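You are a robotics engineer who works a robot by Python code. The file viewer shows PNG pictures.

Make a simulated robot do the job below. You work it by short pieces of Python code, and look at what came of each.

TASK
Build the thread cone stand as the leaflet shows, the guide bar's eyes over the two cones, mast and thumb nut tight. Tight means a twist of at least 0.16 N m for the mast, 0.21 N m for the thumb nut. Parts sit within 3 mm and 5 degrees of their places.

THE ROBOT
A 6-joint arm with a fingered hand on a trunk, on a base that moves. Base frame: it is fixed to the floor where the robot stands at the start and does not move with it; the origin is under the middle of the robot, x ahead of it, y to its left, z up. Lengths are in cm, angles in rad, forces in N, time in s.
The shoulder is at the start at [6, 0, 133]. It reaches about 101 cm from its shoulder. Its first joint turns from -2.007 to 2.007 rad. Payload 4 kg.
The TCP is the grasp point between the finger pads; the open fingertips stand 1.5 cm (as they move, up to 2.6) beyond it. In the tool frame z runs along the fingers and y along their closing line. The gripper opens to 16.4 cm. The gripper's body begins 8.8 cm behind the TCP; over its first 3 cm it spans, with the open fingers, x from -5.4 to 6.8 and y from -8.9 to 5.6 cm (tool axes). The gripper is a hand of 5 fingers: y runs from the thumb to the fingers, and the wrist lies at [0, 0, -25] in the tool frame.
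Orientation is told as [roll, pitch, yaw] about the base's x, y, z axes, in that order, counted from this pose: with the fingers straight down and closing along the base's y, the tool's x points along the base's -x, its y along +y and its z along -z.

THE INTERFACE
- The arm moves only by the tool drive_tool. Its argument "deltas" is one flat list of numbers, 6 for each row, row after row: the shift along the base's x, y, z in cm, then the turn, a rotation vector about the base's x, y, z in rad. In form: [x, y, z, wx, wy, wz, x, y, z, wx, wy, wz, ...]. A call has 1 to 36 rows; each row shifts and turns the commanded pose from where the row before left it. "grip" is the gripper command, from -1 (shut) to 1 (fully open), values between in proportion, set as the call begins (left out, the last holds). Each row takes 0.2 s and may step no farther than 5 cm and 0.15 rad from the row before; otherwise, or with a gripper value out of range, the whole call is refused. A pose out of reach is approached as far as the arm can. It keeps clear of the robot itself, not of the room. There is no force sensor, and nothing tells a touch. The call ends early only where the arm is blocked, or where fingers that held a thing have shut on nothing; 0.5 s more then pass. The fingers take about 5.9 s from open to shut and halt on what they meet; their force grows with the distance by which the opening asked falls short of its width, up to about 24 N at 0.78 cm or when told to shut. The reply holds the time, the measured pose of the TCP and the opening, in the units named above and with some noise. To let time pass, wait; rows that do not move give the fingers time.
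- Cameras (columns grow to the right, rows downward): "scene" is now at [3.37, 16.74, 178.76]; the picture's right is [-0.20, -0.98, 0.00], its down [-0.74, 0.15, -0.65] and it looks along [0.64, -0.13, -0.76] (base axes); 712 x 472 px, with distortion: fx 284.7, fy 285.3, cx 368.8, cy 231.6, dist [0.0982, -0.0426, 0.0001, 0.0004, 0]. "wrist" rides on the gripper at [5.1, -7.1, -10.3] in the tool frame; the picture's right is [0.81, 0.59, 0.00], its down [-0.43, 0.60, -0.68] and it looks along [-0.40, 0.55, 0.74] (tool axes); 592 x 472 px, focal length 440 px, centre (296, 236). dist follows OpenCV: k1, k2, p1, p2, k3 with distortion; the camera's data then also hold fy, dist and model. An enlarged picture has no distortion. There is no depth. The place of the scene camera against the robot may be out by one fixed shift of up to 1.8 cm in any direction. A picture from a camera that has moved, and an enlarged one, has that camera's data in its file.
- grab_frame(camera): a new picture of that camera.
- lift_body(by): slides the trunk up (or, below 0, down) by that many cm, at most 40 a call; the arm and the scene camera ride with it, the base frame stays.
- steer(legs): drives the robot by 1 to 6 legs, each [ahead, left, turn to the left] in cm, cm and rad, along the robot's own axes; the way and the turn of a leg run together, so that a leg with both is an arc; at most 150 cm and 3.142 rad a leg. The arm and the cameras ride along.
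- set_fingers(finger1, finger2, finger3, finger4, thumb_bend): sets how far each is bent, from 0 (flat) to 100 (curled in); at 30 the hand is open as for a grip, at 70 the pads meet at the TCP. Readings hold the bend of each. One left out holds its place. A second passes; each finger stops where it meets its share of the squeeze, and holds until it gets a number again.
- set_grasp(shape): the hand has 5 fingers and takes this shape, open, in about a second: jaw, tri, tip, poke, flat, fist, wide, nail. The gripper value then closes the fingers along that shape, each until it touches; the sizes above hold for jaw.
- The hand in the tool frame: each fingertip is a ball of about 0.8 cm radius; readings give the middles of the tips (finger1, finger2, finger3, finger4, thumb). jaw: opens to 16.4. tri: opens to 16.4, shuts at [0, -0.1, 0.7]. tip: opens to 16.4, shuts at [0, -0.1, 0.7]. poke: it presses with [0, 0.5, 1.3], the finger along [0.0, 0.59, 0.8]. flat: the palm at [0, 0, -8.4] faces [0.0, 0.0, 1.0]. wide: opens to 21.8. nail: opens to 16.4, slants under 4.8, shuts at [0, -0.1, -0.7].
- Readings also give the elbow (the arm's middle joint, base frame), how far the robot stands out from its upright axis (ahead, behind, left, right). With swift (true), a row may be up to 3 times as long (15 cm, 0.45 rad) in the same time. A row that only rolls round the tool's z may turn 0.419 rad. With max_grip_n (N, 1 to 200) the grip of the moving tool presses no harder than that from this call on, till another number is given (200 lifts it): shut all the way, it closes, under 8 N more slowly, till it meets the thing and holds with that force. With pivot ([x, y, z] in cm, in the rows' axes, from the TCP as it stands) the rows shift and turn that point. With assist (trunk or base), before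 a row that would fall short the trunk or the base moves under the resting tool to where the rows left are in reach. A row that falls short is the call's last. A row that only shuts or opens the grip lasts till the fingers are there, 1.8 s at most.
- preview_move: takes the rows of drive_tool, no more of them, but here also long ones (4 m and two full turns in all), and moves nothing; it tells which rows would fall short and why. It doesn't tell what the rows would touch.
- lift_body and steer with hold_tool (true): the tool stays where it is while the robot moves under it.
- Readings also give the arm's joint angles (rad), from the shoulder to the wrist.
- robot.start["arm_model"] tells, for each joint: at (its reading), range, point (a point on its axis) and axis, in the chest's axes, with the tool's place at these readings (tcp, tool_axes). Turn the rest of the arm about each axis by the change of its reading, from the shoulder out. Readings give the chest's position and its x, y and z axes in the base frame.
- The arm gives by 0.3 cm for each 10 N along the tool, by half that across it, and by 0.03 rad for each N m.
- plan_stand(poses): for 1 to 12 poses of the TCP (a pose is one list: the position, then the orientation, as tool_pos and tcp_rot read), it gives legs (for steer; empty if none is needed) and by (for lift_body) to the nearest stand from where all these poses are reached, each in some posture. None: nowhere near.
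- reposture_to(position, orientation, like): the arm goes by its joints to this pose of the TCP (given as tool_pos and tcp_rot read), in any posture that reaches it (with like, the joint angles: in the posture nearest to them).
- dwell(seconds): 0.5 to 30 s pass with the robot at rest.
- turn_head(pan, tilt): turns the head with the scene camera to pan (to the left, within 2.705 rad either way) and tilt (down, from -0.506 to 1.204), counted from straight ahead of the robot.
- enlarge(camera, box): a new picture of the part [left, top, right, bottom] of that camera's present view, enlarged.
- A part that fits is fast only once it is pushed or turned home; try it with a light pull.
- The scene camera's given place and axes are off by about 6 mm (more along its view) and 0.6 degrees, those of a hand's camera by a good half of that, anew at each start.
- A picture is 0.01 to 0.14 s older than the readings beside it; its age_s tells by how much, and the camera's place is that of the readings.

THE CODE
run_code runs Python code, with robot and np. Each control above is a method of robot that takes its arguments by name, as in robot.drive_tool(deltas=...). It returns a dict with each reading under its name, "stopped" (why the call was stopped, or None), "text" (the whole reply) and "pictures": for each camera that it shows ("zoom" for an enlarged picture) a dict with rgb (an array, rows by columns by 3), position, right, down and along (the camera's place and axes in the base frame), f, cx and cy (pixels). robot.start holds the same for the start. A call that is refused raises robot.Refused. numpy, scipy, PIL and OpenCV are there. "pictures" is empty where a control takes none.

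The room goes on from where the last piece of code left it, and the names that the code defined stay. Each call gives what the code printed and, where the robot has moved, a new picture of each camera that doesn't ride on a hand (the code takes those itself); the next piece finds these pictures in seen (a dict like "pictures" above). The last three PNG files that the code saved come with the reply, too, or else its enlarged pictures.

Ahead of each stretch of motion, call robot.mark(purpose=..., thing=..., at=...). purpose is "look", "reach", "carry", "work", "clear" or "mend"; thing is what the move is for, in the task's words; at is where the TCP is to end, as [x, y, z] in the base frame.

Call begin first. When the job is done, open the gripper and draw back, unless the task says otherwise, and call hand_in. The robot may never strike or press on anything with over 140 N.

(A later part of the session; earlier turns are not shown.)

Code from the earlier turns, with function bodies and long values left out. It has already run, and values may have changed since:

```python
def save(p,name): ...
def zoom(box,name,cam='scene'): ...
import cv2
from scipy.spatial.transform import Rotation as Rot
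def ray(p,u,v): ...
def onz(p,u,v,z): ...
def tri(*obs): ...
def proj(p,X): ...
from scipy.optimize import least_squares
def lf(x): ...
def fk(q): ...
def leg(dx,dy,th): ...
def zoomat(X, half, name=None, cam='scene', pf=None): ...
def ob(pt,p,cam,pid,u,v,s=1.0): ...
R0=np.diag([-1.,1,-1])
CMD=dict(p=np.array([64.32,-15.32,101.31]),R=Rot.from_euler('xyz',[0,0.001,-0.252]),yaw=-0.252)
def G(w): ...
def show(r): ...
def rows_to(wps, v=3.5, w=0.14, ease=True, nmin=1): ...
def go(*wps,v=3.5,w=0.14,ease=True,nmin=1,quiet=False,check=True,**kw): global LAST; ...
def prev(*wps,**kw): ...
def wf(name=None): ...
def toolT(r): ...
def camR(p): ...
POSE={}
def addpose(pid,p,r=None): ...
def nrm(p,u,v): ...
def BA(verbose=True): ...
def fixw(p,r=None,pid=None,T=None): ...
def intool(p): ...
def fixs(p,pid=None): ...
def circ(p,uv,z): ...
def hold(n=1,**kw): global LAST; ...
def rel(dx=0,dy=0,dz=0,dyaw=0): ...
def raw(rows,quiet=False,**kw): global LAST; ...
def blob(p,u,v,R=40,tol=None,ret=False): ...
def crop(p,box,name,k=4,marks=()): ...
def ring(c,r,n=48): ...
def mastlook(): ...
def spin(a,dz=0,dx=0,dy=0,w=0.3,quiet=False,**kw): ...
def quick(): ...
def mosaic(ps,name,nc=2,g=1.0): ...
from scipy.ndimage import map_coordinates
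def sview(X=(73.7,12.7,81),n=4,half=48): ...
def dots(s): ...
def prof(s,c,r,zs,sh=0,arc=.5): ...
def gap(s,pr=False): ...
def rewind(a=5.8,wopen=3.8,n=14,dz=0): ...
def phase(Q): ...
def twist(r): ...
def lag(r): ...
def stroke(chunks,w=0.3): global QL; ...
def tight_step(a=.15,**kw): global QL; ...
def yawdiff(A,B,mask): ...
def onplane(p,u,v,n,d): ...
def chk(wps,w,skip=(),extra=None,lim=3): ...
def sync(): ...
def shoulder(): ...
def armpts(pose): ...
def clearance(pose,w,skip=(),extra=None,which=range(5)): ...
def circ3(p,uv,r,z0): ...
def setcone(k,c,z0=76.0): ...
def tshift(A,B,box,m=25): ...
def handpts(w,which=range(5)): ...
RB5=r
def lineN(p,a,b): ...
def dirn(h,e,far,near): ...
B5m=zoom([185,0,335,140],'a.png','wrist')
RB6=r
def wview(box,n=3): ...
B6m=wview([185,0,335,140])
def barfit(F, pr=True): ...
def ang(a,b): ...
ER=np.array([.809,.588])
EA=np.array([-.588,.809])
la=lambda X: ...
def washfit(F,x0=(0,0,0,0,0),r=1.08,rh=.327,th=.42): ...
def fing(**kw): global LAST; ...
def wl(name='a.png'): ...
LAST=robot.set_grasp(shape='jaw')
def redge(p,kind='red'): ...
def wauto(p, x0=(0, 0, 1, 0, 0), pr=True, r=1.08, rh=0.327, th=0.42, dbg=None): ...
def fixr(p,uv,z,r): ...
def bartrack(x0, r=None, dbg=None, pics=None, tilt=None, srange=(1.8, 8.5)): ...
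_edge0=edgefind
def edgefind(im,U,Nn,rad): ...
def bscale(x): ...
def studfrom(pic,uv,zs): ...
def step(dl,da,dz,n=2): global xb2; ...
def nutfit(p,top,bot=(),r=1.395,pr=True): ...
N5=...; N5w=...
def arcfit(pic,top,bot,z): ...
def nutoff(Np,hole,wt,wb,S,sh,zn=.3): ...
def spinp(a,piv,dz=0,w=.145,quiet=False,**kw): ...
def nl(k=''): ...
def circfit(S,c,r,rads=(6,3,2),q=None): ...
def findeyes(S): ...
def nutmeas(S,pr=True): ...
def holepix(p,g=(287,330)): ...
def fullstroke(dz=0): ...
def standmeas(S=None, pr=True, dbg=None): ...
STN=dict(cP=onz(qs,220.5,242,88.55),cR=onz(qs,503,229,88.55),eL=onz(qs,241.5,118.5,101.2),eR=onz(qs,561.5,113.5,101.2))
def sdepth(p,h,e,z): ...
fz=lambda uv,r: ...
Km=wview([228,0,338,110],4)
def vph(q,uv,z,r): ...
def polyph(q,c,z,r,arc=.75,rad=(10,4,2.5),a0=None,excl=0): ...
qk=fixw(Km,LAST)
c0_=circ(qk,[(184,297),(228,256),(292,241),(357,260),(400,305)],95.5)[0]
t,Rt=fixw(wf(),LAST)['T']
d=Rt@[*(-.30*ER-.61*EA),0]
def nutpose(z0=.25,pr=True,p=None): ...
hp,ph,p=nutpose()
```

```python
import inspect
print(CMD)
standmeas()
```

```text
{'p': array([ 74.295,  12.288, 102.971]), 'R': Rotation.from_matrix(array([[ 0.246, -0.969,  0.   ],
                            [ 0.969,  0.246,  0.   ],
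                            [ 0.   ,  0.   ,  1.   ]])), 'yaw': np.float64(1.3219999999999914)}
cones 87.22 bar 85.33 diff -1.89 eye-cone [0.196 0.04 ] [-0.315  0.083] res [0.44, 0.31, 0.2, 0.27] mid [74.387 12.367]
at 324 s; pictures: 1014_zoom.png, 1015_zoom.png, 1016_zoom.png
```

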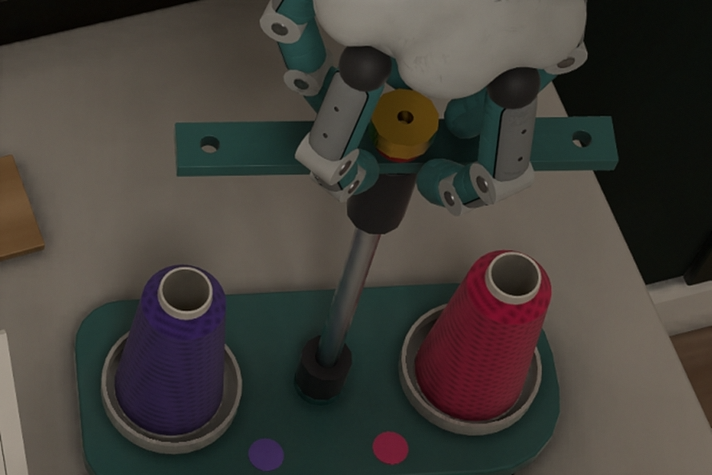

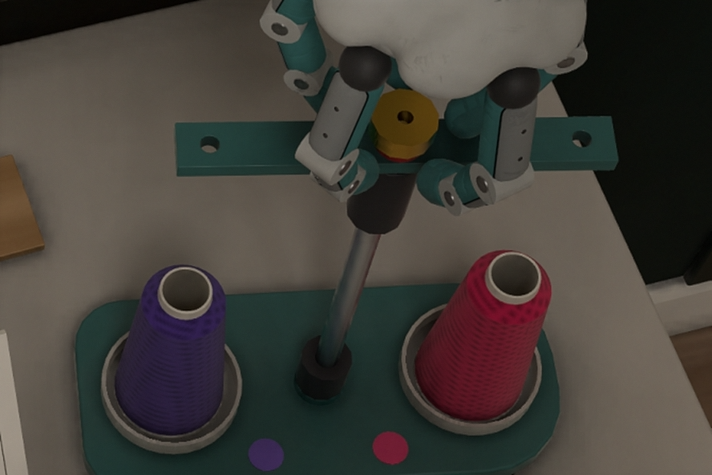

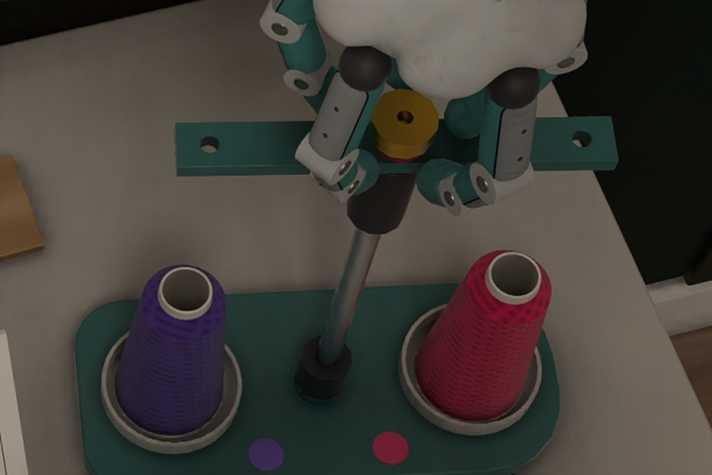

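```python
print({k:v for k,v in LAST.items() if k not in('pictures','text')})
seenw={}
def scan(o,d=0):
    if isinstance(o,dict):
        if 'fingertips' in o:
            T=np.array(o['fingertips']);seenw[round(float(np.linalg.norm(T[:,:2],axis=1).mean()),1)]=T[:,2]
        elif d<2:
            for v in o.values(): scan(v,d+1)
    elif isinstance(o,(list,tuple)) and d<2 and len(o)<200:
        for v in o: scan(v,d+1)
for k,v in list(globals().items()):
    if not k.startswith('__'): scan(v)
for k in sorted(seenw): print(k,seenw[k])
print(STN)
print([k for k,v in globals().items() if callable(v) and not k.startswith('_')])
pw=wf();save(pw,'a.png')
```

```text
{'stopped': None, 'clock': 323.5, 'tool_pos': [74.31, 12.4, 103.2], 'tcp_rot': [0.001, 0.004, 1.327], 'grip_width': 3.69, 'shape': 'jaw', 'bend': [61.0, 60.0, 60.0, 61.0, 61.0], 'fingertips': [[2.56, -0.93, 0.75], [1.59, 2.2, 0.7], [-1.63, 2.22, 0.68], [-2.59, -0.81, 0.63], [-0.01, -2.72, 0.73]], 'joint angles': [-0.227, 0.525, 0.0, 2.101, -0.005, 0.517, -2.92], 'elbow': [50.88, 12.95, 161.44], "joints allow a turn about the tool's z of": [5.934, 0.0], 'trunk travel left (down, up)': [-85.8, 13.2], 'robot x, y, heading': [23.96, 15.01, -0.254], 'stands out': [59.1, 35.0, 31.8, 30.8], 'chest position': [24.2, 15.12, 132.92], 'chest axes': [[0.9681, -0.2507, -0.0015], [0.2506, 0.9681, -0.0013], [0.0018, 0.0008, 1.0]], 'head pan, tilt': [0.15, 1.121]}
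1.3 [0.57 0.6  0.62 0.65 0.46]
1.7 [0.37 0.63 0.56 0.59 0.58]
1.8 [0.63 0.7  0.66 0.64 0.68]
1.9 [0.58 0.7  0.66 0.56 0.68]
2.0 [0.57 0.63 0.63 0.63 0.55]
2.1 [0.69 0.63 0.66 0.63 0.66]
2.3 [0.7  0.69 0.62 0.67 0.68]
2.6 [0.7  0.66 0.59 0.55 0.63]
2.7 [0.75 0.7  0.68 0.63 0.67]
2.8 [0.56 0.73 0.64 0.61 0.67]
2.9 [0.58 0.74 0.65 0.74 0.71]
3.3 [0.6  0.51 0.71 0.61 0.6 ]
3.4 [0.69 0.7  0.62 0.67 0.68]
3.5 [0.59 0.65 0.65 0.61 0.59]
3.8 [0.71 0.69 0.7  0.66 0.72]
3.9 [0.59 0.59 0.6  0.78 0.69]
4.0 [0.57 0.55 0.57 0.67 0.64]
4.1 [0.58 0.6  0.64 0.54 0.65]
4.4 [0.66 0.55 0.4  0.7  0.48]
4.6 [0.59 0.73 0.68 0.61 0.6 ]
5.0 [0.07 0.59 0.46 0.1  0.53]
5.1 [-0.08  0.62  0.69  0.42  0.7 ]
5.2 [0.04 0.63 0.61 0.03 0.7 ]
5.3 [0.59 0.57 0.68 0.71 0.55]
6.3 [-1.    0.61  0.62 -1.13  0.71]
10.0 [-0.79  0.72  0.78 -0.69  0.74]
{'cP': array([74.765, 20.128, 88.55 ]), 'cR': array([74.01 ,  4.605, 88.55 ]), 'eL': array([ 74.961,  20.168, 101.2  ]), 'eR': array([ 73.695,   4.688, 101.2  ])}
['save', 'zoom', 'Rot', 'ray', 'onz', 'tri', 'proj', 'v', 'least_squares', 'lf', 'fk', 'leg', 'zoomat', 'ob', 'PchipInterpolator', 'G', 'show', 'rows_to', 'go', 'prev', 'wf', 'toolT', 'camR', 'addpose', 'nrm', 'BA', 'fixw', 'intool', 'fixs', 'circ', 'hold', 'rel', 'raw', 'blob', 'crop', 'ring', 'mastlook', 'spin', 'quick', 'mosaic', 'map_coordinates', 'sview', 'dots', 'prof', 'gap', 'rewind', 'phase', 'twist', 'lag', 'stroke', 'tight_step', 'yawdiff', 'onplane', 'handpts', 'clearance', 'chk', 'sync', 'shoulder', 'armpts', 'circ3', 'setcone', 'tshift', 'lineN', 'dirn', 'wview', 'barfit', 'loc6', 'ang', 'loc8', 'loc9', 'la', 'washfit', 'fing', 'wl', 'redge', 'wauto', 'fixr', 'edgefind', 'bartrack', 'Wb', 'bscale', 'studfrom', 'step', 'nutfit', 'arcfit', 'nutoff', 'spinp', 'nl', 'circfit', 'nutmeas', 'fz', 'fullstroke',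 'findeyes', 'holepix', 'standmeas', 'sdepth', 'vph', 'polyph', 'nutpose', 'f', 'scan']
at 324 s; pictures: a.png
```

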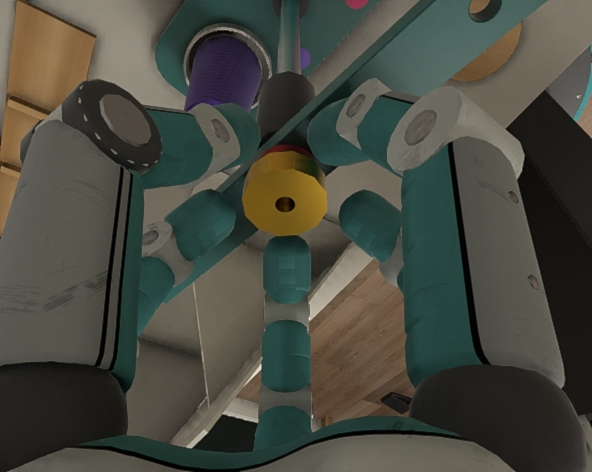

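```python
robot.mark(purpose='mend',thing='thumb nut',at=[74.3,12.35,103.2])
def mastph():
    return polyph(fixw(wview([228,0,338,110],4),LAST),(74.37,12.32),95.5,1.28)
print('mast',mastph());hp,ph0,p0=nutpose()
r=spin(-1.257,w=0.32);print('lag',lag(r))
hp,ph1,p1=nutpose();print('mast',mastph())
S=sview((73.9,13,94),half=48);standmeas(S)
mosaic([S,wf(),p0,p1],'a.png',g=.8)
```

```text
mast (8.1, array([74.379, 12.295]), 0.0012)
hole (284, 273) phase 16.0 res 0.0074
t 324.8 pos [74.28, 12.35, 103.18] rot [-0.005, 0.006, 0.067] w 3.69 stopped None cmd [ 74.295  12.288 102.971] [0.    0.    0.065]
  q [-0.227, 0.525, 0.0, 2.103, -0.007, 0.515, -1.658] bend [61.0, 60.0, 60.0, 61.0, 61.0] chest [24.18, 15.12, 132.93]
  tips [[2.56, -0.93, 0.75], [1.59, 2.2, 0.7], [-1.63, 2.22, 0.68], [-2.59, -0.81, 0.63], [-0.01, -2.72, 0.73]]
lag 0.0020000000000082174
hole (270, 290) phase 4.7 res 0.0097
mast (8.7, array([74.407, 12.306]), 0.0018)
cones 87.21 bar 85.35 diff -1.86 eye-cone [0.215 0.038] [-0.288  0.08 ] res [0.24, 0.22, 0.17, 0.3] mid [74.364 12.37 ]
at 325 s; pictures: scene, a.png
```

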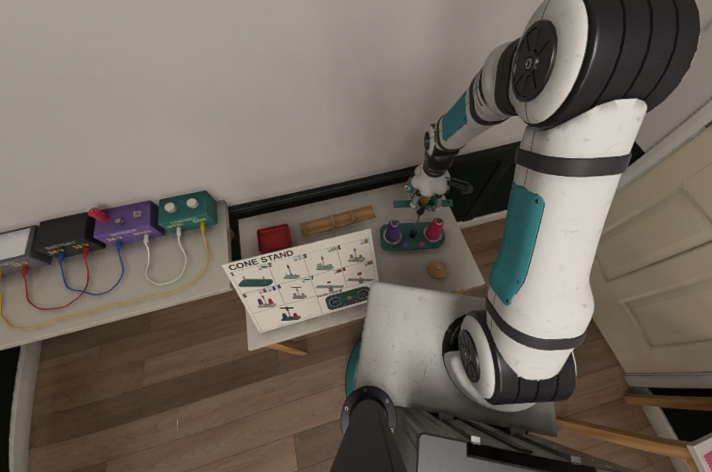

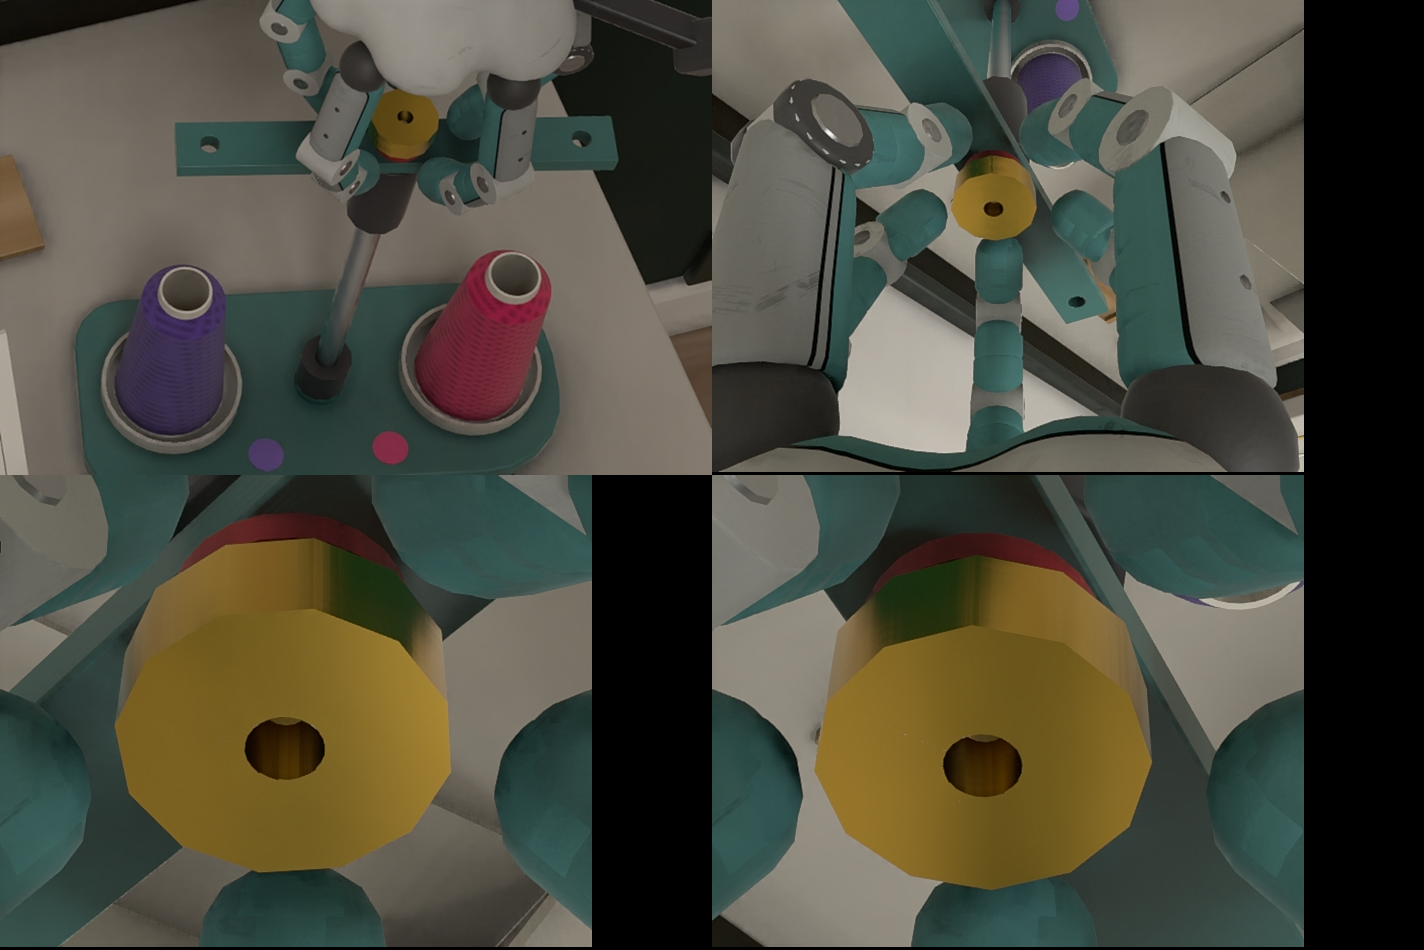

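```python
q=intool(p1)
def t2b(v,yaw): return Rot.from_euler('z',yaw).apply(np.array([-v[0],v[1],-v[2]]))
for z0 in (.15,.25,.35):
    a=onz(q,284,273,z0);b=onz(q,270,290,z0);t=onz(q,287,280,z0)
    print(z0,'tool',a,b,t,'base',t2b(a,1.322),t2b(b,.065),'rel target',t2b(a-t,1.322),t2b(b-t,.065))
```

```text
0.15 tool [-0.01  -0.051  0.15 ] [-0.211  0.024  0.15 ] [-0.034  0.022  0.15 ] base [ 0.052 -0.003 -0.15 ] [ 0.209  0.038 -0.15 ] rel target [ 0.065 -0.041  0.   ] [0.177 0.014 0.   ]
0.25 tool [-0.059  0.011  0.25 ] [-0.262  0.087  0.25 ] [-0.083  0.085  0.25 ] base [ 0.004  0.06  -0.25 ] [ 0.256  0.104 -0.25 ] rel target [ 0.066 -0.042  0.   ] [0.178 0.014 0.   ]
0.35 tool [-0.108  0.073  0.35 ] [-0.313  0.15   0.35 ] [-0.133  0.148  0.35 ] base [-0.044  0.123 -0.35 ] [ 0.303  0.17  -0.35 ] rel target [ 0.066 -0.042  0.   ] [ 0.18   0.014 -0.   ]
at 325 s; pictures: none, as the robot has not moved
```

```python
def state(name='a.png'):
    r=LAST;T=np.array(r['fingertips'])
    print('yaw %.3f lag %.4f twist %.1f w %.2f'%(CMD['yaw'],lag(r),twist(r),r['grip_width']),'rad',np.linalg.norm(T[:,:2],axis=1).round(2),'z',T[:,2],r['tool_pos'])
    hp,ph,p=nutpose();print('nut world phase %.1f'%((np.degrees(CMD['yaw'])-ph)%30),'mast',mastph())
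    S=sview((73.9,13,94),half=48);standmeas(S);w=wf()
    mosaic([S,w,p,wview([228,0,338,110],2)],name,g=.8);return S,w,p
print('nut world phase before %.1f'%((np.degrees(CMD['yaw'])-ph1)%30))
r=raw([[.14,.01,0,0,0,0]]+[[0]*6]*4,grip=-1,max_grip_n=16,quiet=True)
A0=state('a.png')
r=spin(.2,w=.1,quiet=True)
A1=state('b.png')
```

```text
nut world phase before 29.0
yaw 0.065 lag 0.0070 twist 0.0 w 2.00 rad [1.92 1.9  1.75 1.76 2.  ] z [0.73 0.71 0.74 0.65 0.69] [74.63, 12.31, 103.13]
hole (291, 276) phase 4.6 res 0.0074
nut world phase 29.1 mast (8.2, array([74.461, 12.214]), 0.0018)
cones 87.21 bar 85.33 diff -1.88 eye-cone [0.185 0.045] [-0.322  0.094] res [0.43, 0.31, 0.19, 0.27] mid [74.386 12.367]
yaw 0.265 lag 0.0010 twist 5.9 w 1.94 rad [1.97 1.8  1.82 1.84 2.  ] z [0.65 0.69 0.56 0.74 0.69] [74.4, 12.3, 103.12]
hole (283, 280) phase 14.3 res 0.0095
nut world phase 0.9 mast (9.5, array([74.368, 12.234]), 0.0044)
cones 87.22 bar 85.53 diff -1.69 eye-cone [0.204 0.038] [-0.253  0.086] res [0.38, 0.22, 0.18, 0.32] mid [74.364 12.372]
at 327 s; pictures: scene, a.png, b.png
```

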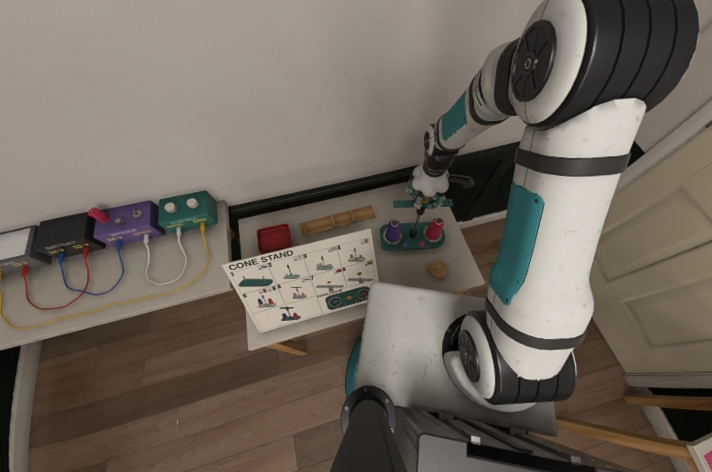

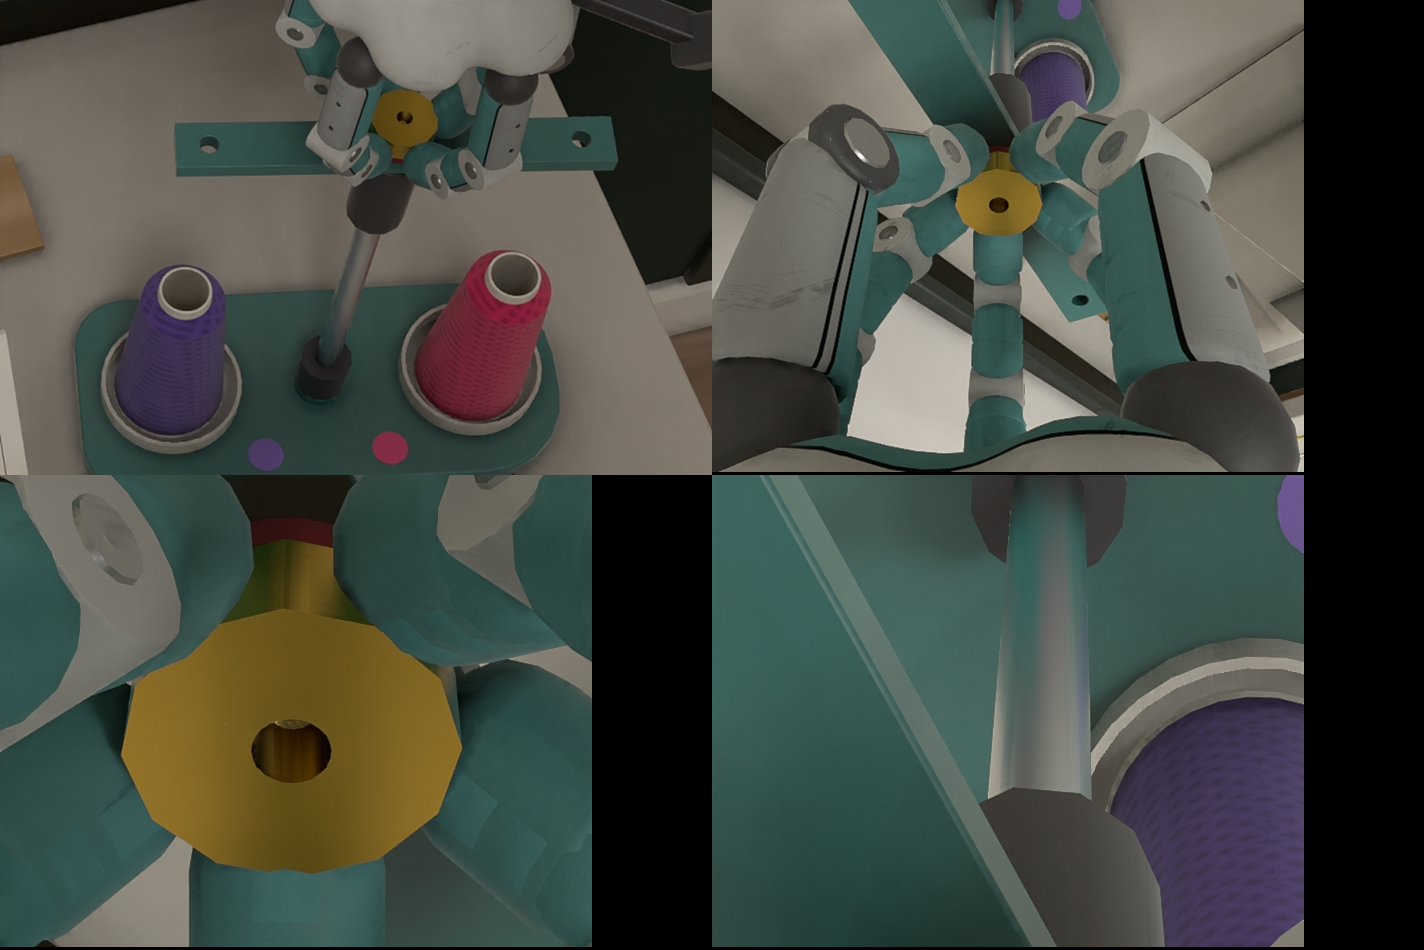

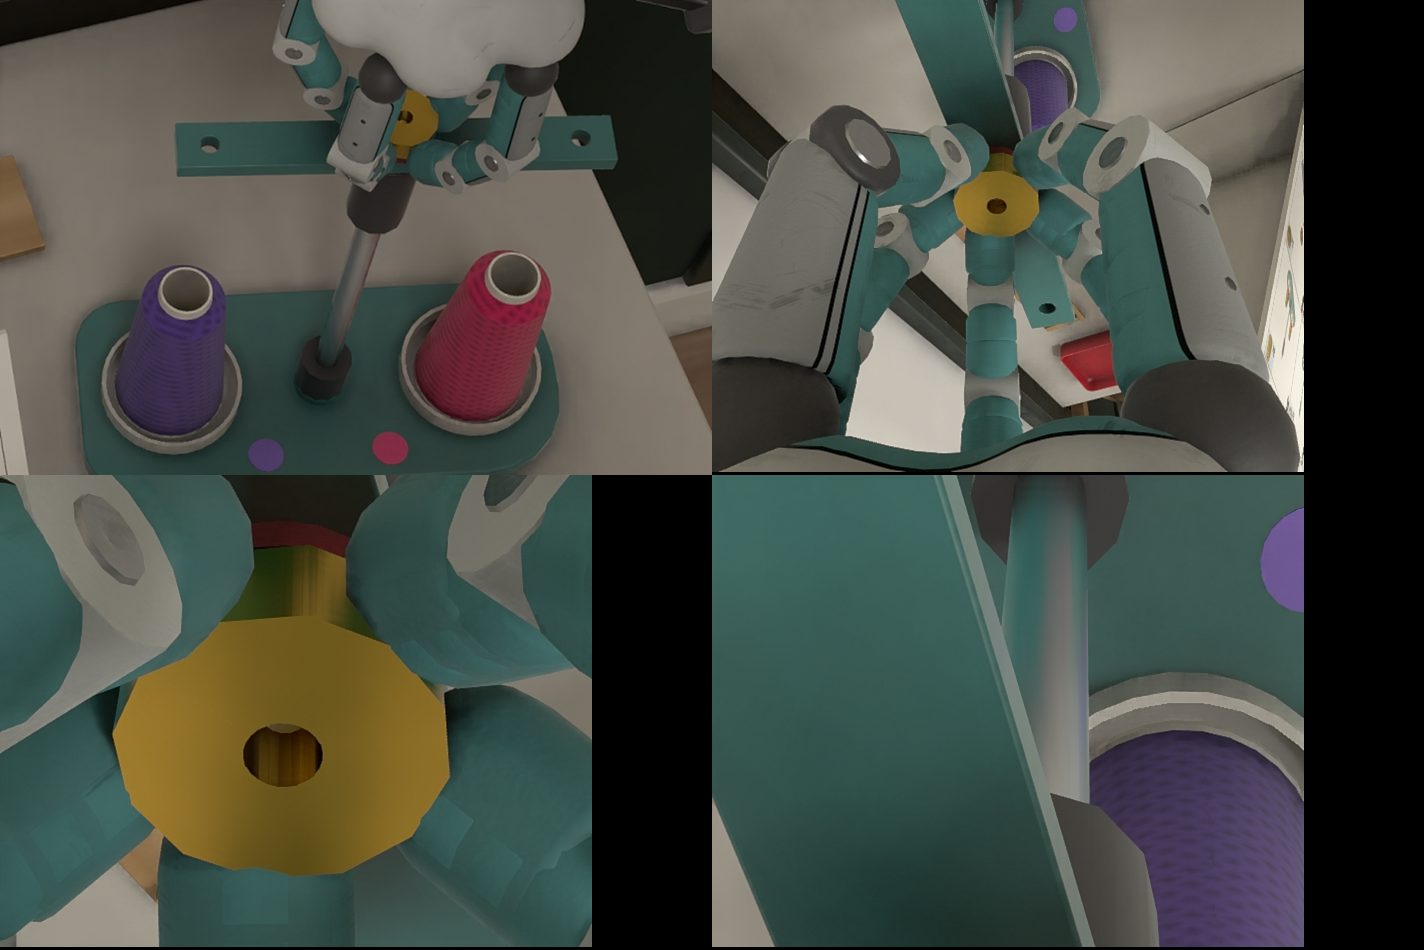

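```python
def smast():
    S=sview((74.37,12.35,95.5),half=20);a=polyph(fixs(S),(74.37,12.35),95.5,1.28,arc=1.1,rad=(7,3,2));return a,S
a,Sm0=smast();print('mast (scene)',a)
r=spin(.12,w=.06,quiet=True)
A2=state('b.png');a,Sm1=smast();print('mast (scene)',a)
mosaic([Sm0,Sm1],'a.png',g=.6)
```

```text
mast (scene) (8.3, array([74.334, 12.348]), 0.0039)
yaw 0.385 lag -0.0030 twist 3.7 w 1.95 rad [1.92 1.8  1.64 1.81 2.  ] z [0.64 0.69 0.58 0.72 0.69] [74.41, 12.29, 103.12]
hole (285, 280) phase 13.8 res 0.0104
nut world phase 8.3 mast (20.8, array([74.261, 12.291]), 0.0048)
cones 87.40 bar 87.24 diff -0.16 eye-cone [-0.167  0.53 ] [-0.246 -0.204] res [0.2, 0.44, 0.63, 0.54] mid [74.365 12.365]
mast (scene) (3.9, array([74.316, 12.319]), 0.0028)
at 329 s; pictures: scene, b.png, a.png
```

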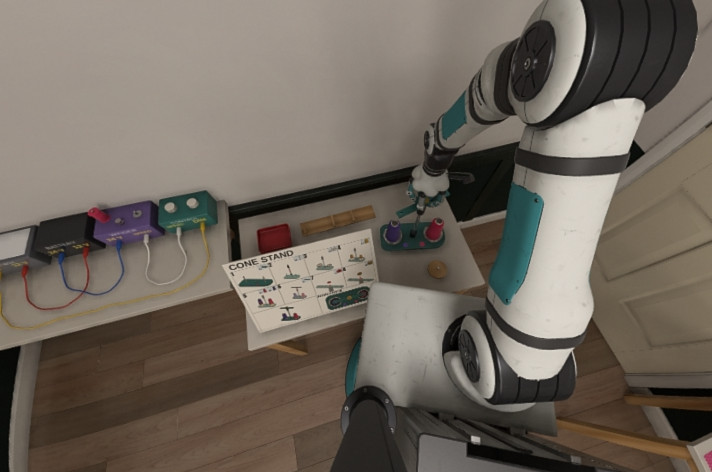

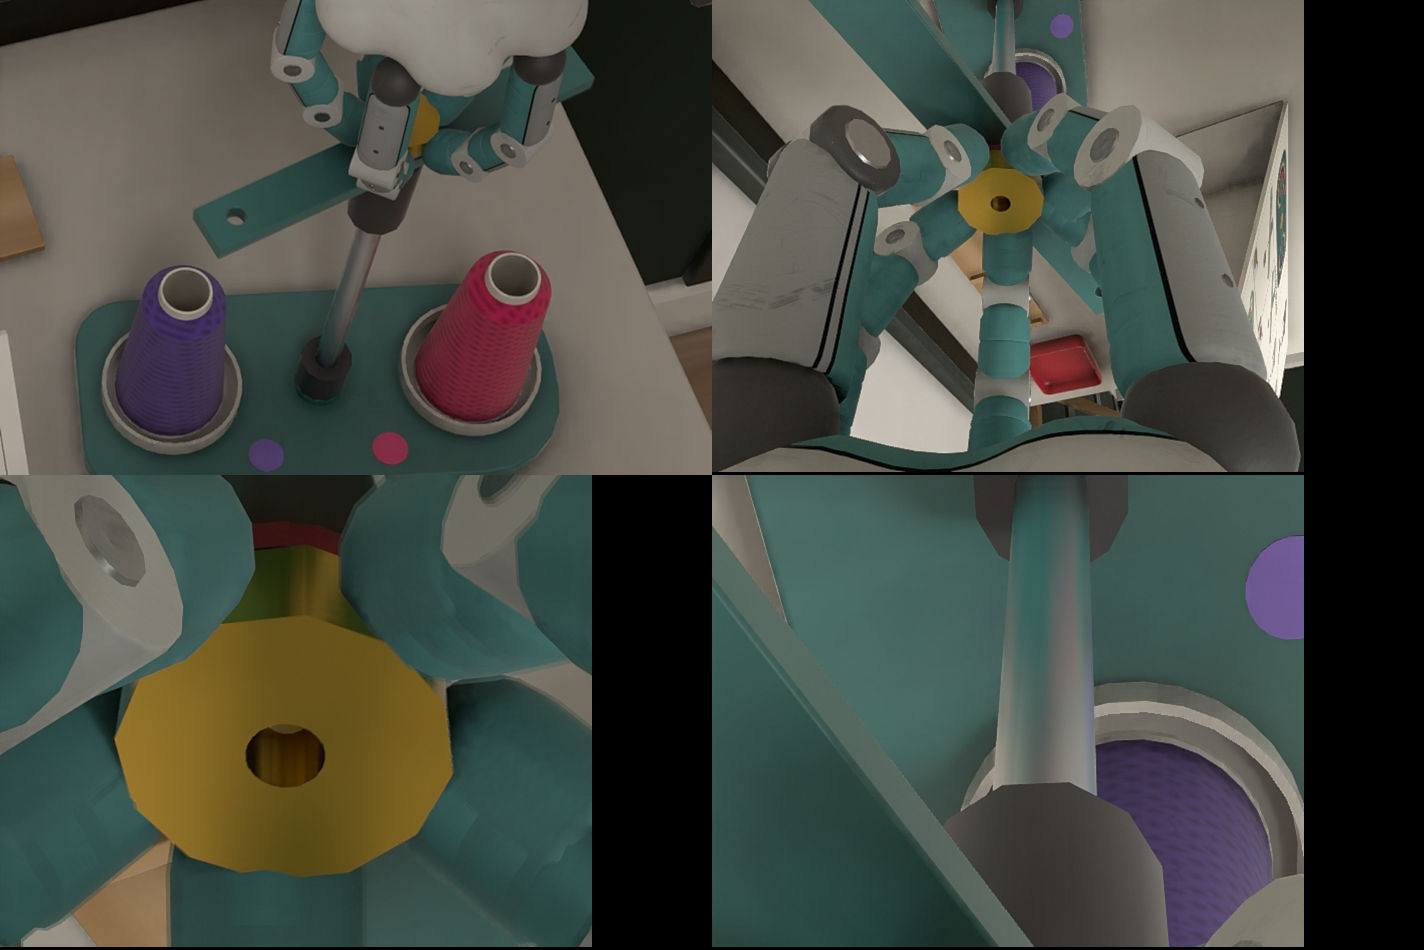

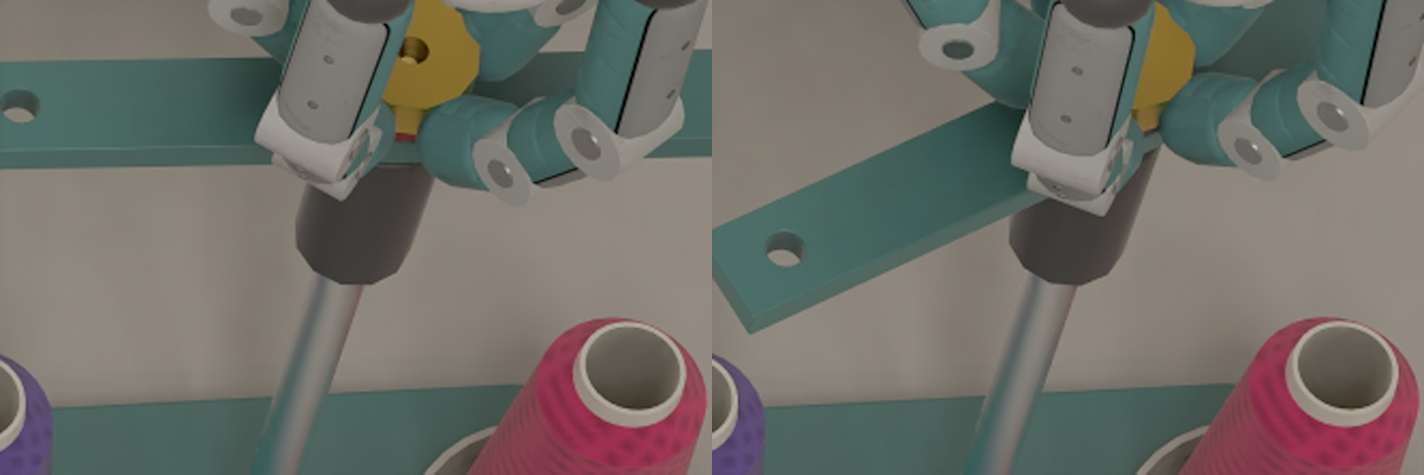

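```python
a,Sm2=smast();print('mast (scene)',a,'wrist',mastph())
hp,ph,p=nutpose();print('nut world phase %.1f'%((np.degrees(CMD['yaw'])-ph)%30))
S=sview((73.9,13,94),half=48);r=robot.grab_frame(camera='wrist');w=r['pictures']['wrist']
print({k:v for k,v in r.items() if k not in('pictures','text')})
mosaic([S,w,p,Sm2],'a.png',g=.8)
print(STN)
```

```text
mast (scene) (3.8, array([74.316, 12.319]), 0.0029) wrist (3.7, array([74.321, 12.227]), 0.0018)
hole (298, 270) phase 25.4 res 0.0089
nut world phase 26.7
{'stopped': None, 'taken': ''}
{'cP': array([74.718, 20.133, 88.55 ]), 'cR': array([74.012,  4.597, 88.55 ]), 'eL': array([ 74.945,  20.171, 101.2  ]), 'eR': array([ 73.734,   4.698, 101.2  ])}
at 329 s; pictures: a.png
```

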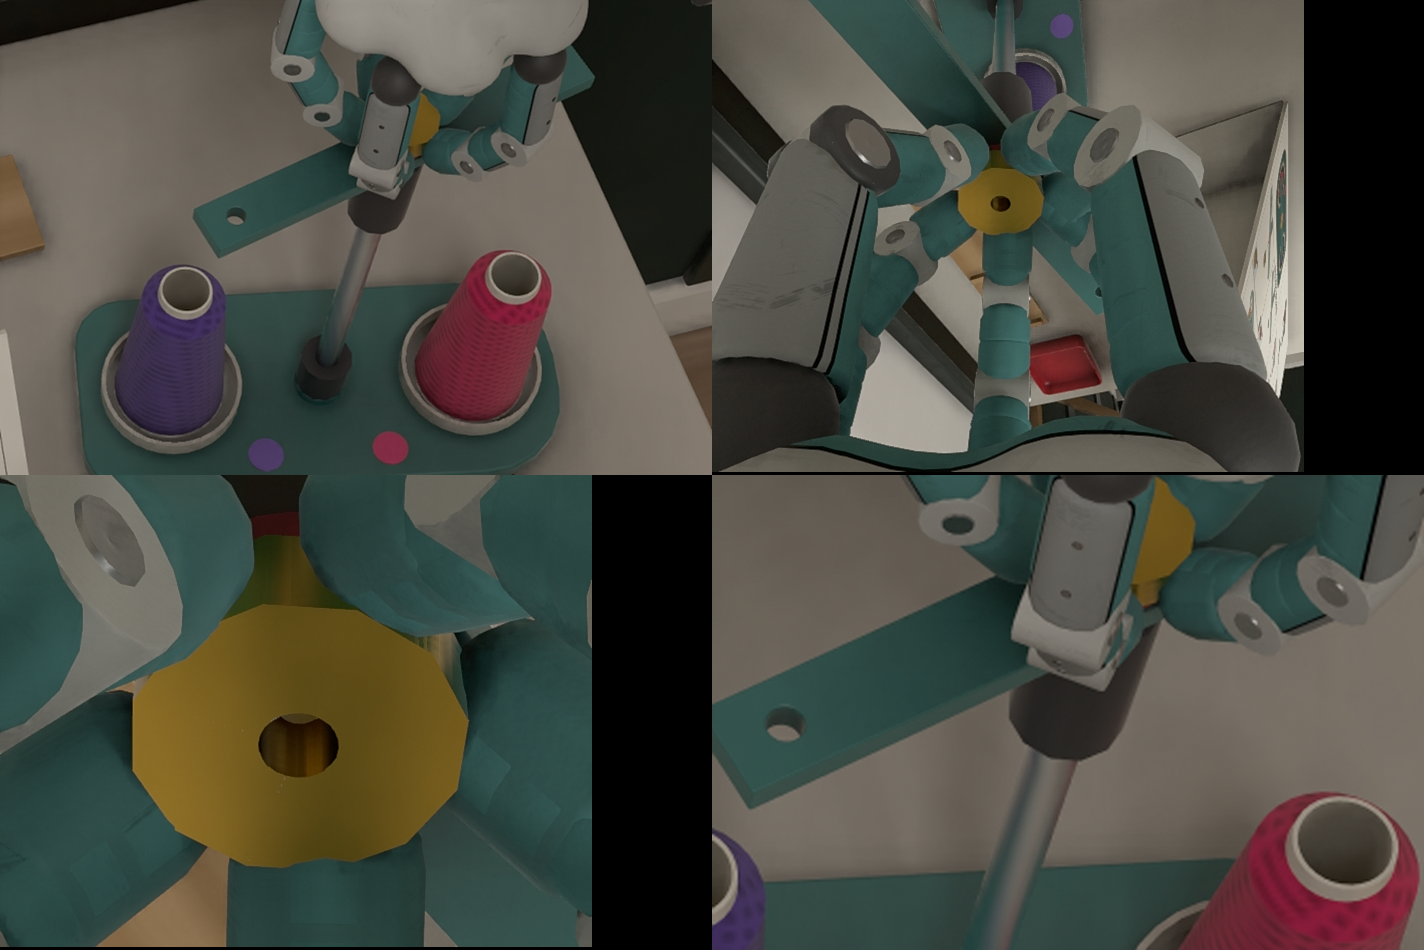

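```python
pics=[]
def scan2(name,o,d=0):
    if isinstance(o,dict):
        if 'rgb' in o and 'position' in o:
            if o['position'][2]>160 and o['f']>1500: pics.append((name,o))
        elif d<2:
            for k,v_ in o.items(): scan2(name+'.'+str(k),v_,d+1)
    elif isinstance(o,(list,tuple)) and d<2 and len(o)<100:
        for i,v_ in enumerate(o): scan2(name+'[%d]'%i,v_,d+1)
for k,v_ in list(globals().items()):
    if not k.startswith('__') and k!='pics': scan2(k,v_)
for n,o in pics:
    try:
        q=fixs(o);u=proj(q,[73.9,12.9,95.5]);u2=proj(q,[73.9,12.9,83]);H,W=np.array(o['rgb']).shape[:2]
        print(n,'f',round(o['f']),'knob',np.round(u),'foot',np.round(u2),np.round(o['position'],1))
    except Exception as e: print(n,e)
```

```text
S3 f 2267 knob [1045.  174.] foot [1003.  307.] [ 30.3  33.7 176.6]
S4 f 2131 knob [320.  -3.] foot [280. 122.] [ 30.3  33.7 176.6]
OBS[9][1] f 2131 knob [320.  -3.] foot [280. 122.] [ 30.3  33.7 176.6]
OBS[10][1] f 2131 knob [320.  -3.] foot [280. 122.] [ 30.3  33.7 176.6]
OBS[11][1] f 2131 knob [320.  -3.] foot [280. 122.] [ 30.3  33.7 176.6]
OBS[12][1] f 2131 knob [320.  -3.] foot [280. 122.] [ 30.3  33.7 176.6]
OBS[13][1] f 2131 knob [320.  -3.] foot [280. 122.] [ 30.3  33.7 176.6]
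OBS[16][1] f 2267 knob [1045.  174.] foot [1003.  307.] [ 30.3  33.7 176.6]
OBS[27][1] f 2131 knob [320.  -3.] foot [280. 122.] [ 30.3  33.7 176.6]
OBS[28][1] f 2134 knob [83. 33.] foot [ 43. 159.] [ 30.2  33.8 176.6]
OBS[37][1] f 2134 knob [111. -19.] foot [ 71. 107.] [ 30.3  33.8 176.6]
OBS[38][1] f 2136 knob [238. -95.] foot [197.  30.] [ 30.2  33.8 176.6]
OBS[42][1] f 2267 knob [1045.  174.] foot [1003.  307.] [ 30.3  33.7 176.6]
OBS[45][1] f 2128 knob [400.  87.] foot [359. 212.] [ 30.3  33.9 176.6]
OBS[46][1] f 2128 knob [400.  87.] foot [359. 212.] [ 30.3  33.9 176.6]
OBS[47][1] f 2128 knob [400.  87.] foot [359. 212.] [ 30.3  33.9 176.6]
OBS[48][1] f 2128 knob [400.  87.] foot [359. 212.] [ 30.3  33.9 176.6]
OBS[49][1] f 2128 knob [400.  87.] foot [359. 212.] [ 30.3  33.9 176.6]
OBS[50][1] f 2128 knob [400.  87.] foot [359. 212.] [ 30.3  33.9 176.6]
OBS[52][1] f 2128 knob [399.  87.] foot [359. 212.] [ 30.3  33.8 176.6]
OBS[53][1] f 2128 knob [399.  87.] foot [359. 212.] [ 30.3  33.8 176.6]
OBS[77][1] f 2267 knob [1045.  174.] foot [1003.  307.] [ 30.3  33.7 176.6]
OBS[78][1] f 2267 knob [1045.  174.] foot [1003.  307.] [ 30.3  33.7 176.6]
OBS[85][1] f 2267 knob [1045.  174.] foot [1003.  307.] [ 30.3  33.7 176.6]
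OBS[86][1] f 2267 knob [1028.  186.] foot [985. 319.] [ 30.4  33.9 176.6]
OBS[87][1] f 2267 knob [1028.  186.] foot [985. 319.] [ 30.4  33.9 176.6]
OBS[88][1] f 2267 knob [1028.  186.] foot [985. 319.] [ 30.4  33.9 176.6]
OBS[89][1] f 2267 knob [1028.  186.] foot [985. 319.] [ 30.4  33.9 176.6]
S5 f 2134 knob [83. 33.] foot [ 43. 159.] [ 30.2  33.8 176.6]
S6 f 2134 knob [111. -19.] foot [ 71. 107.] [ 30.3  33.8 176.6]
S7 f 2136 knob [238. -95.] foot [197.  30.] [ 30.2  33.8 176.6]
S8 f 2128 knob [400.  87.] foot [359. 212.] [ 30.3  33.9 176.6]
qs f 1828 knob [373. 180.] foot [338. 287.] [ 29.4  34.  177.3]
M1[3] f 2128 knob [399.  87.] foot [359. 212.] [ 30.3  33.8 176.6]
M2[3] f 2128 knob [399.  87.] foot [359. 212.] [ 30.3  33.9 176.6]
M3[3] f 2128 knob [400.  88.] foot [360. 213.] [ 30.4  33.8 176.6]
M4[3] f 2128 knob [399.  87.] foot [359. 212.] [ 30.2  33.9 176.6]
M5[3] f 2128 knob [400.  87.] foot [359. 212.] [ 30.3  33.9 176.6]
M[3] f 2128 knob [400.  87.] foot [359. 212.] [ 30.3  33.9 176.6]
SB f 2133 knob [398.  89.] foot [358. 214.] [ 30.3  33.9 176.6]
H2 f 1717 knob [295. 410.] foot [262. 511.] [ 30.3  33.9 176.6]
S10 f 2125 knob [473. 109.] foot [432. 234.] [ 30.4  33.9 176.6]
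S11 f 2127 knob [489.  96.] foot [449. 221.] [ 30.5  33.9 176.6]
S12 f 2119 knob [622. 119.] foot [581. 243.] [ 30.4  34.  176.6]
S13 f 2131 knob [386. 123.] foot [345. 248.] [ 30.4  33.8 176.6]
S14 f 2131 knob [299. 148.] foot [259. 274.] [ 30.4  33.8 176.6]
S15 f 2131 knob [299. 148.] foot [259. 274.] [ 30.4  33.8 176.6]
S16 f 2267 knob [1028.  186.] foot [985. 319.] [ 30.4  33.9 176.6]
S17 f 2133 knob [387. 130.] foot [346. 255.] [ 30.4  34.  176.6]
S18 f 2278 knob [331. 314.] foot [288. 448.] [ 30.3  33.9 176.6]
S19 f 2278 knob [331. 314.] foot [288. 448.] [ 30.3  33.9 176.6]
S20 f 1964 knob [370. 196.] foot [332. 312.] [ 30.3  33.9 176.6]
S21 f 1964 knob [370. 196.] foot [332. 312.] [ 30.3  33.9 176.6]
S22 f 1969 knob [370. 196.] foot [332. 312.] [ 30.4  34.2 176.6]
S23 f 3409 knob [304. 353.] foot [240. 554.] [ 30.3  33.9 176.6]
S24 f 2278 knob [ 328. -101.] foot [284.  33.] [ 30.3  33.9 176.6]
S25 f 3409 knob [ 255. -273.] foot [191. -72.] [ 30.3  33.8 176.6]
S26 f 3409 knob [298. 374.] foot [234. 575.] [ 30.3  33.9 176.6]
S27 f 2844 knob [324. 301.] foot [270. 468.] [ 30.3  33.9 176.6]
S28 f 3409 knob [297. 374.] foot [233. 575.] [ 30.3  33.9 176.6]
S29 f 3416 knob [297. 374.] foot [233. 575.] [ 30.3  33.9 176.6]
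S30 f 3409 knob [297. 374.] foot [233. 575.] [ 30.3  33.9 176.6]
S31 f 3409 knob [297. 374.] foot [233. 575.] [ 30.3  33.9 176.6]
S32 f 3409 knob [298. 374.] foot [234. 574.] [ 30.3  33.8 176.6]
S f 2134 knob [364. 218.] foot [324. 344.] [ 30.3  33.9 176.6]
S33 f 3409 knob [298. 374.] foot [234. 575.] [ 30.3  33.8 176.6]
S34 f 3409 knob [298. 374.] foot [234. 575.] [ 30.3  33.8 176.6]
S35 f 1964 knob [370. 196.] foot [332. 312.] [ 30.3  33.9 176.6]
S36 f 1828 knob [374. 181.] foot [340. 289.] [ 30.3  33.9 176.6]
A0[0] f 2134 knob [364. 219.] foot [324. 344.] [ 30.3  33.8 176.6]
A1[0] f 2131 knob [364. 218.] foot [324. 344.] [ 30.3  33.9 176.6]
Sm0 f 4284 knob [331. 255.] foot [250. 507.] [ 30.3  33.9 176.6]
A2[0] f 2131 knob [364. 219.] foot [324. 344.] [ 30.3  33.9 176.6]
Sm1 f 4284 knob [331. 254.] foot [249. 506.] [ 30.3  33.9 176.6]
Sm2 f 4284 knob [331. 254.] foot [249. 506.] [ 30.3  33.9 176.6]
at 329 s; pictures: none, as the robot has not moved
```

```python
D=dict(pics)
for n in ['SB','S10','S11','S13','S14','S15','S17','S18','S19','S20','S21','S22','S23','S26','S27','S28','S29','S30','S31','S32','S33','S34','S35','S36','A0[0]','A1[0]','Sm0','A2[0]','Sm2']:
    o=D[n];q=fixs(o);res=[]
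    for c in ((73.75,12.65),(74.35,12.35)):
        try: res.append(polyph(q,c,95.5,1.28,arc=1.1,rad=(7,3,2)))
        except Exception as e: pass
    b=min(res,key=lambda x:x[2]);d=''
    try:
        if o['f']<2200: d=dots(o)
    except Exception as e: d='-'
    print(n,b,d)
```

```text
SB (12.8, array([73.619, 12.73 ]), 0.0088) (array([-0.086,  0.046,  0.   ]), np.float64(-0.3956541721494092))
S10 (13.1, array([73.615, 12.725]), 0.0021) (array([-0.074,  0.033,  0.   ]), np.float64(-0.42245456964446326))
S11 (13.0, array([73.621, 12.757]), 0.0028) (array([-0.091,  0.067,  0.   ]), np.float64(-0.3057194899229357))
S13 (13.5, array([73.613, 12.751]), 0.0031) (array([-0.105,  0.063,  0.   ]), np.float64(-0.42210263674818255))
S14 (13.1, array([73.624, 12.756]), 0.0024) (array([-0.094,  0.067,  0.   ]), np.float64(-0.33912441649585023))
S15 (13.0, array([73.614, 12.757]), 0.0033) (array([-0.104,  0.07 ,  0.   ]), np.float64(-0.35792587358326466))
S17 (13.2, array([73.626, 12.738]), 0.0027) (array([-0.08 ,  0.051,  0.   ]), np.float64(-0.336093300101823))
S18 (12.9, array([73.625, 12.739]), 0.0027) 
S19 (13.1, array([73.629, 12.723]), 0.0032) 
S20 (14.9, array([73.616, 12.755]), 0.0096) (array([-0.099,  0.049,  0.   ]), np.float64(-0.35419890377752555))
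S21 (14.8, array([73.834, 12.036]), 0.0207) (array([-0.097,  0.047,  0.   ]), np.float64(-0.3329884966885617))
S22 (12.9, array([73.622, 12.731]), 0.0027) (array([-0.273,  0.483,  0.   ]), np.float64(-4.818437451333427))
S23 (13.1, array([73.616, 12.736]), 0.0031) 
S26 (13.4, array([73.603, 12.73 ]), 0.0035) 
S27 (13.1, array([73.597, 12.753]), 0.002) 
S28 (13.7, array([73.61 , 12.732]), 0.0031) 
S29 (12.7, array([73.581, 12.756]), 0.0031) 
S30 (13.5, array([73.603, 12.718]), 0.0035) 
S31 (13.4, array([73.59, 12.72]), 0.0031) 
S32 (13.4, array([73.585, 12.739]), 0.0029) 
S33 (13.2, array([73.592, 12.758]), 0.0032) 
S34 (13.2, array([73.615, 12.749]), 0.0035) 
S35 (13.4, array([73.616, 12.741]), 0.0029) (array([-0.096,  0.05 ,  0.   ]), np.float64(-0.3480544601627083))
S36 (8.4, array([74.319, 12.352]), 0.0032) (array([0.615, 0.009, 0.   ]), np.float64(-5.423575110670792))
A0[0] (8.2, array([74.329, 12.364]), 0.0021) (array([0.631, 0.014, 0.   ]), np.float64(-5.474731117129621))
A1[0] (8.0, array([74.337, 12.365]), 0.0024) (array([0.601, 0.028, 0.   ]), np.float64(-5.45830040623585))
Sm0 (8.3, array([74.334, 12.348]), 0.0039) 
A2[0] (3.4, array([74.321, 12.33 ]), 0.0024) (array([0.596, 0.011, 0.   ]), np.float64(-5.39989982183761))
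Sm2 (3.8, array([74.316, 12.319]), 0.003)
at 329 s; pictures: none, as the robot has not moved
```

```python
def camyaw(p):
    addpose('_',p);return Rot.from_matrix(POSE['_'][1]@R0).as_euler('xyz')
ys=np.array([camyaw(robot.grab_frame(camera='wrist')['pictures']['wrist']) for i in range(10)])
np.set_printoptions(precision=4,suppress=True)
print(ys-[0,0,CMD['yaw']])
for A,y in((A0,.065),(A1,.265),(A2,.385)): print(camyaw(A[1])-[0,0,y])
np.set_printoptions(precision=3,suppress=True)
```

```text
[[-0.0024  0.0029  0.0038]
 [-0.0024  0.0029  0.0038]
 [-0.0024  0.0029  0.0038]
 [-0.0024  0.0029  0.0038]
 [-0.0024  0.0029  0.0038]
 [-0.0024  0.0029  0.0038]
 [-0.0024  0.0029  0.0038]
 [-0.0024  0.0029  0.0038]
 [-0.0024  0.0029  0.0038]
 [-0.0024  0.0029  0.0038]]
[-0.0036  0.0032  0.0059]
[-0.0034 -0.0001  0.0013]
[-0.0024  0.0029  0.0038]
at 329 s; pictures: none, as the robot has not moved
```

```python
robot.mark(purpose='mend',thing='mast and thumb nut',at=[74.4,12.3,103.1])
def bgmask(*ps):
    m=np.zeros((472,592),np.uint8)
    m[:85,:95]=1;m[:330,:30]=1;m[:85,400:]=1;m[:140,500:]=1;m[:260,540:]=1
    m[:4]=0;m[:,:4]=0;m[:,-4:]=0
    return m
def lefteye(S,lo=80,hi=116):
    q=fixs(S);im=cv2.GaussianBlur(np.array(S['rgb'],float),(0,0),.8);best=None;c0_=np.array([74.33,12.43,101.2])
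    for a in np.radians(np.arange(lo,hi,.4)):
        for rr in (7.66,7.76,7.86):
            cc=c0_+rr*np.array([np.cos(a),np.sin(a),0]);val=lambda r:np.stack([map_coordinates(im[...,j],proj(q,ring(cc,r,24)).T[::-1],order=1) for j in range(3)],1)
            o=val(.48);sc=np.sqrt(np.abs(o-val(.34)).sum(1)).mean()-.5*np.sqrt(o.std(0).sum())
            if best is None or sc>best[0]: best=(sc,cc)
    c,e=circfit(S,best[1],.41,(3,2));return ang(c,c0_),round(float(e),2)
print('left eye',[lefteye(x) for x in (A0[0],A1[0],S)])
W385=w
r=spin(-.12,w=.06,quiet=True)
B1=state('a.png');print('left eye',lefteye(B1[0]),'vs A1',yawdiff(A1[1],B1[1],bgmask()),camyaw(B1[1])[2]-CMD['yaw'],r['joint angles'])
r=spin(-.2,w=.1,quiet=True)
B0=state('b.png');print('left eye',lefteye(B0[0]),'vs A0',yawdiff(A0[1],B0[1],bgmask()),camyaw(B0[1])[2]-CMD['yaw'],r['joint angles'])
mosaic([A1[1],B1[1],A0[1],B0[1]],'c.png',g=.8)
```

```text
left eye [(85.42, 0.21), (85.46, 0.19), (111.87, 0.17)]
yaw 0.265 lag 0.0110 twist -5.6 w 1.94 rad [2.04 1.8  1.61 1.76 2.  ] z [0.71 0.71 0.69 0.71 0.69] [74.64, 12.36, 103.09]
hole (292, 269) phase 26.9 res 0.0085
nut world phase 18.3 mast (25.1, array([74.513, 12.239]), 0.0018)
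cones 87.21 bar 86.77 diff -0.44 eye-cone [0.089 0.551] [-0.025  0.666] res [0.29, 0.23, 0.84, 0.82] mid [74.364 12.36 ]
left eye (103.1, 0.21) vs A1 0.010219058327102536 0.01087377902165193 [-0.227, 0.529, 0.0, 2.094, 0.0, 0.52, -1.873]
yaw 0.065 lag 0.0150 twist -3.9 w 1.94 rad [2.04 1.8  1.7  1.75 2.  ] z [0.71 0.71 0.56 0.66 0.69] [74.63, 12.35, 103.09]
hole (289, 269) phase 27.0 res 0.0073
nut world phase 6.7 mast (15.0, array([74.53 , 12.242]), 0.0015)
cones 87.42 bar 92.53 diff 5.11 eye-cone [-0.774  0.035] [0.611 0.054] res [0.16, 0.58, 0.17, 0.43] mid [74.37  12.361]
left eye (92.84, 0.17) vs A0 -0.0003071154196210771 0.014815680816676752 [-0.227, 0.527, 0.0, 2.098, 0.0, 0.515, -1.679]
at 331 s; pictures: scene, a.png, b.png, c.png
```

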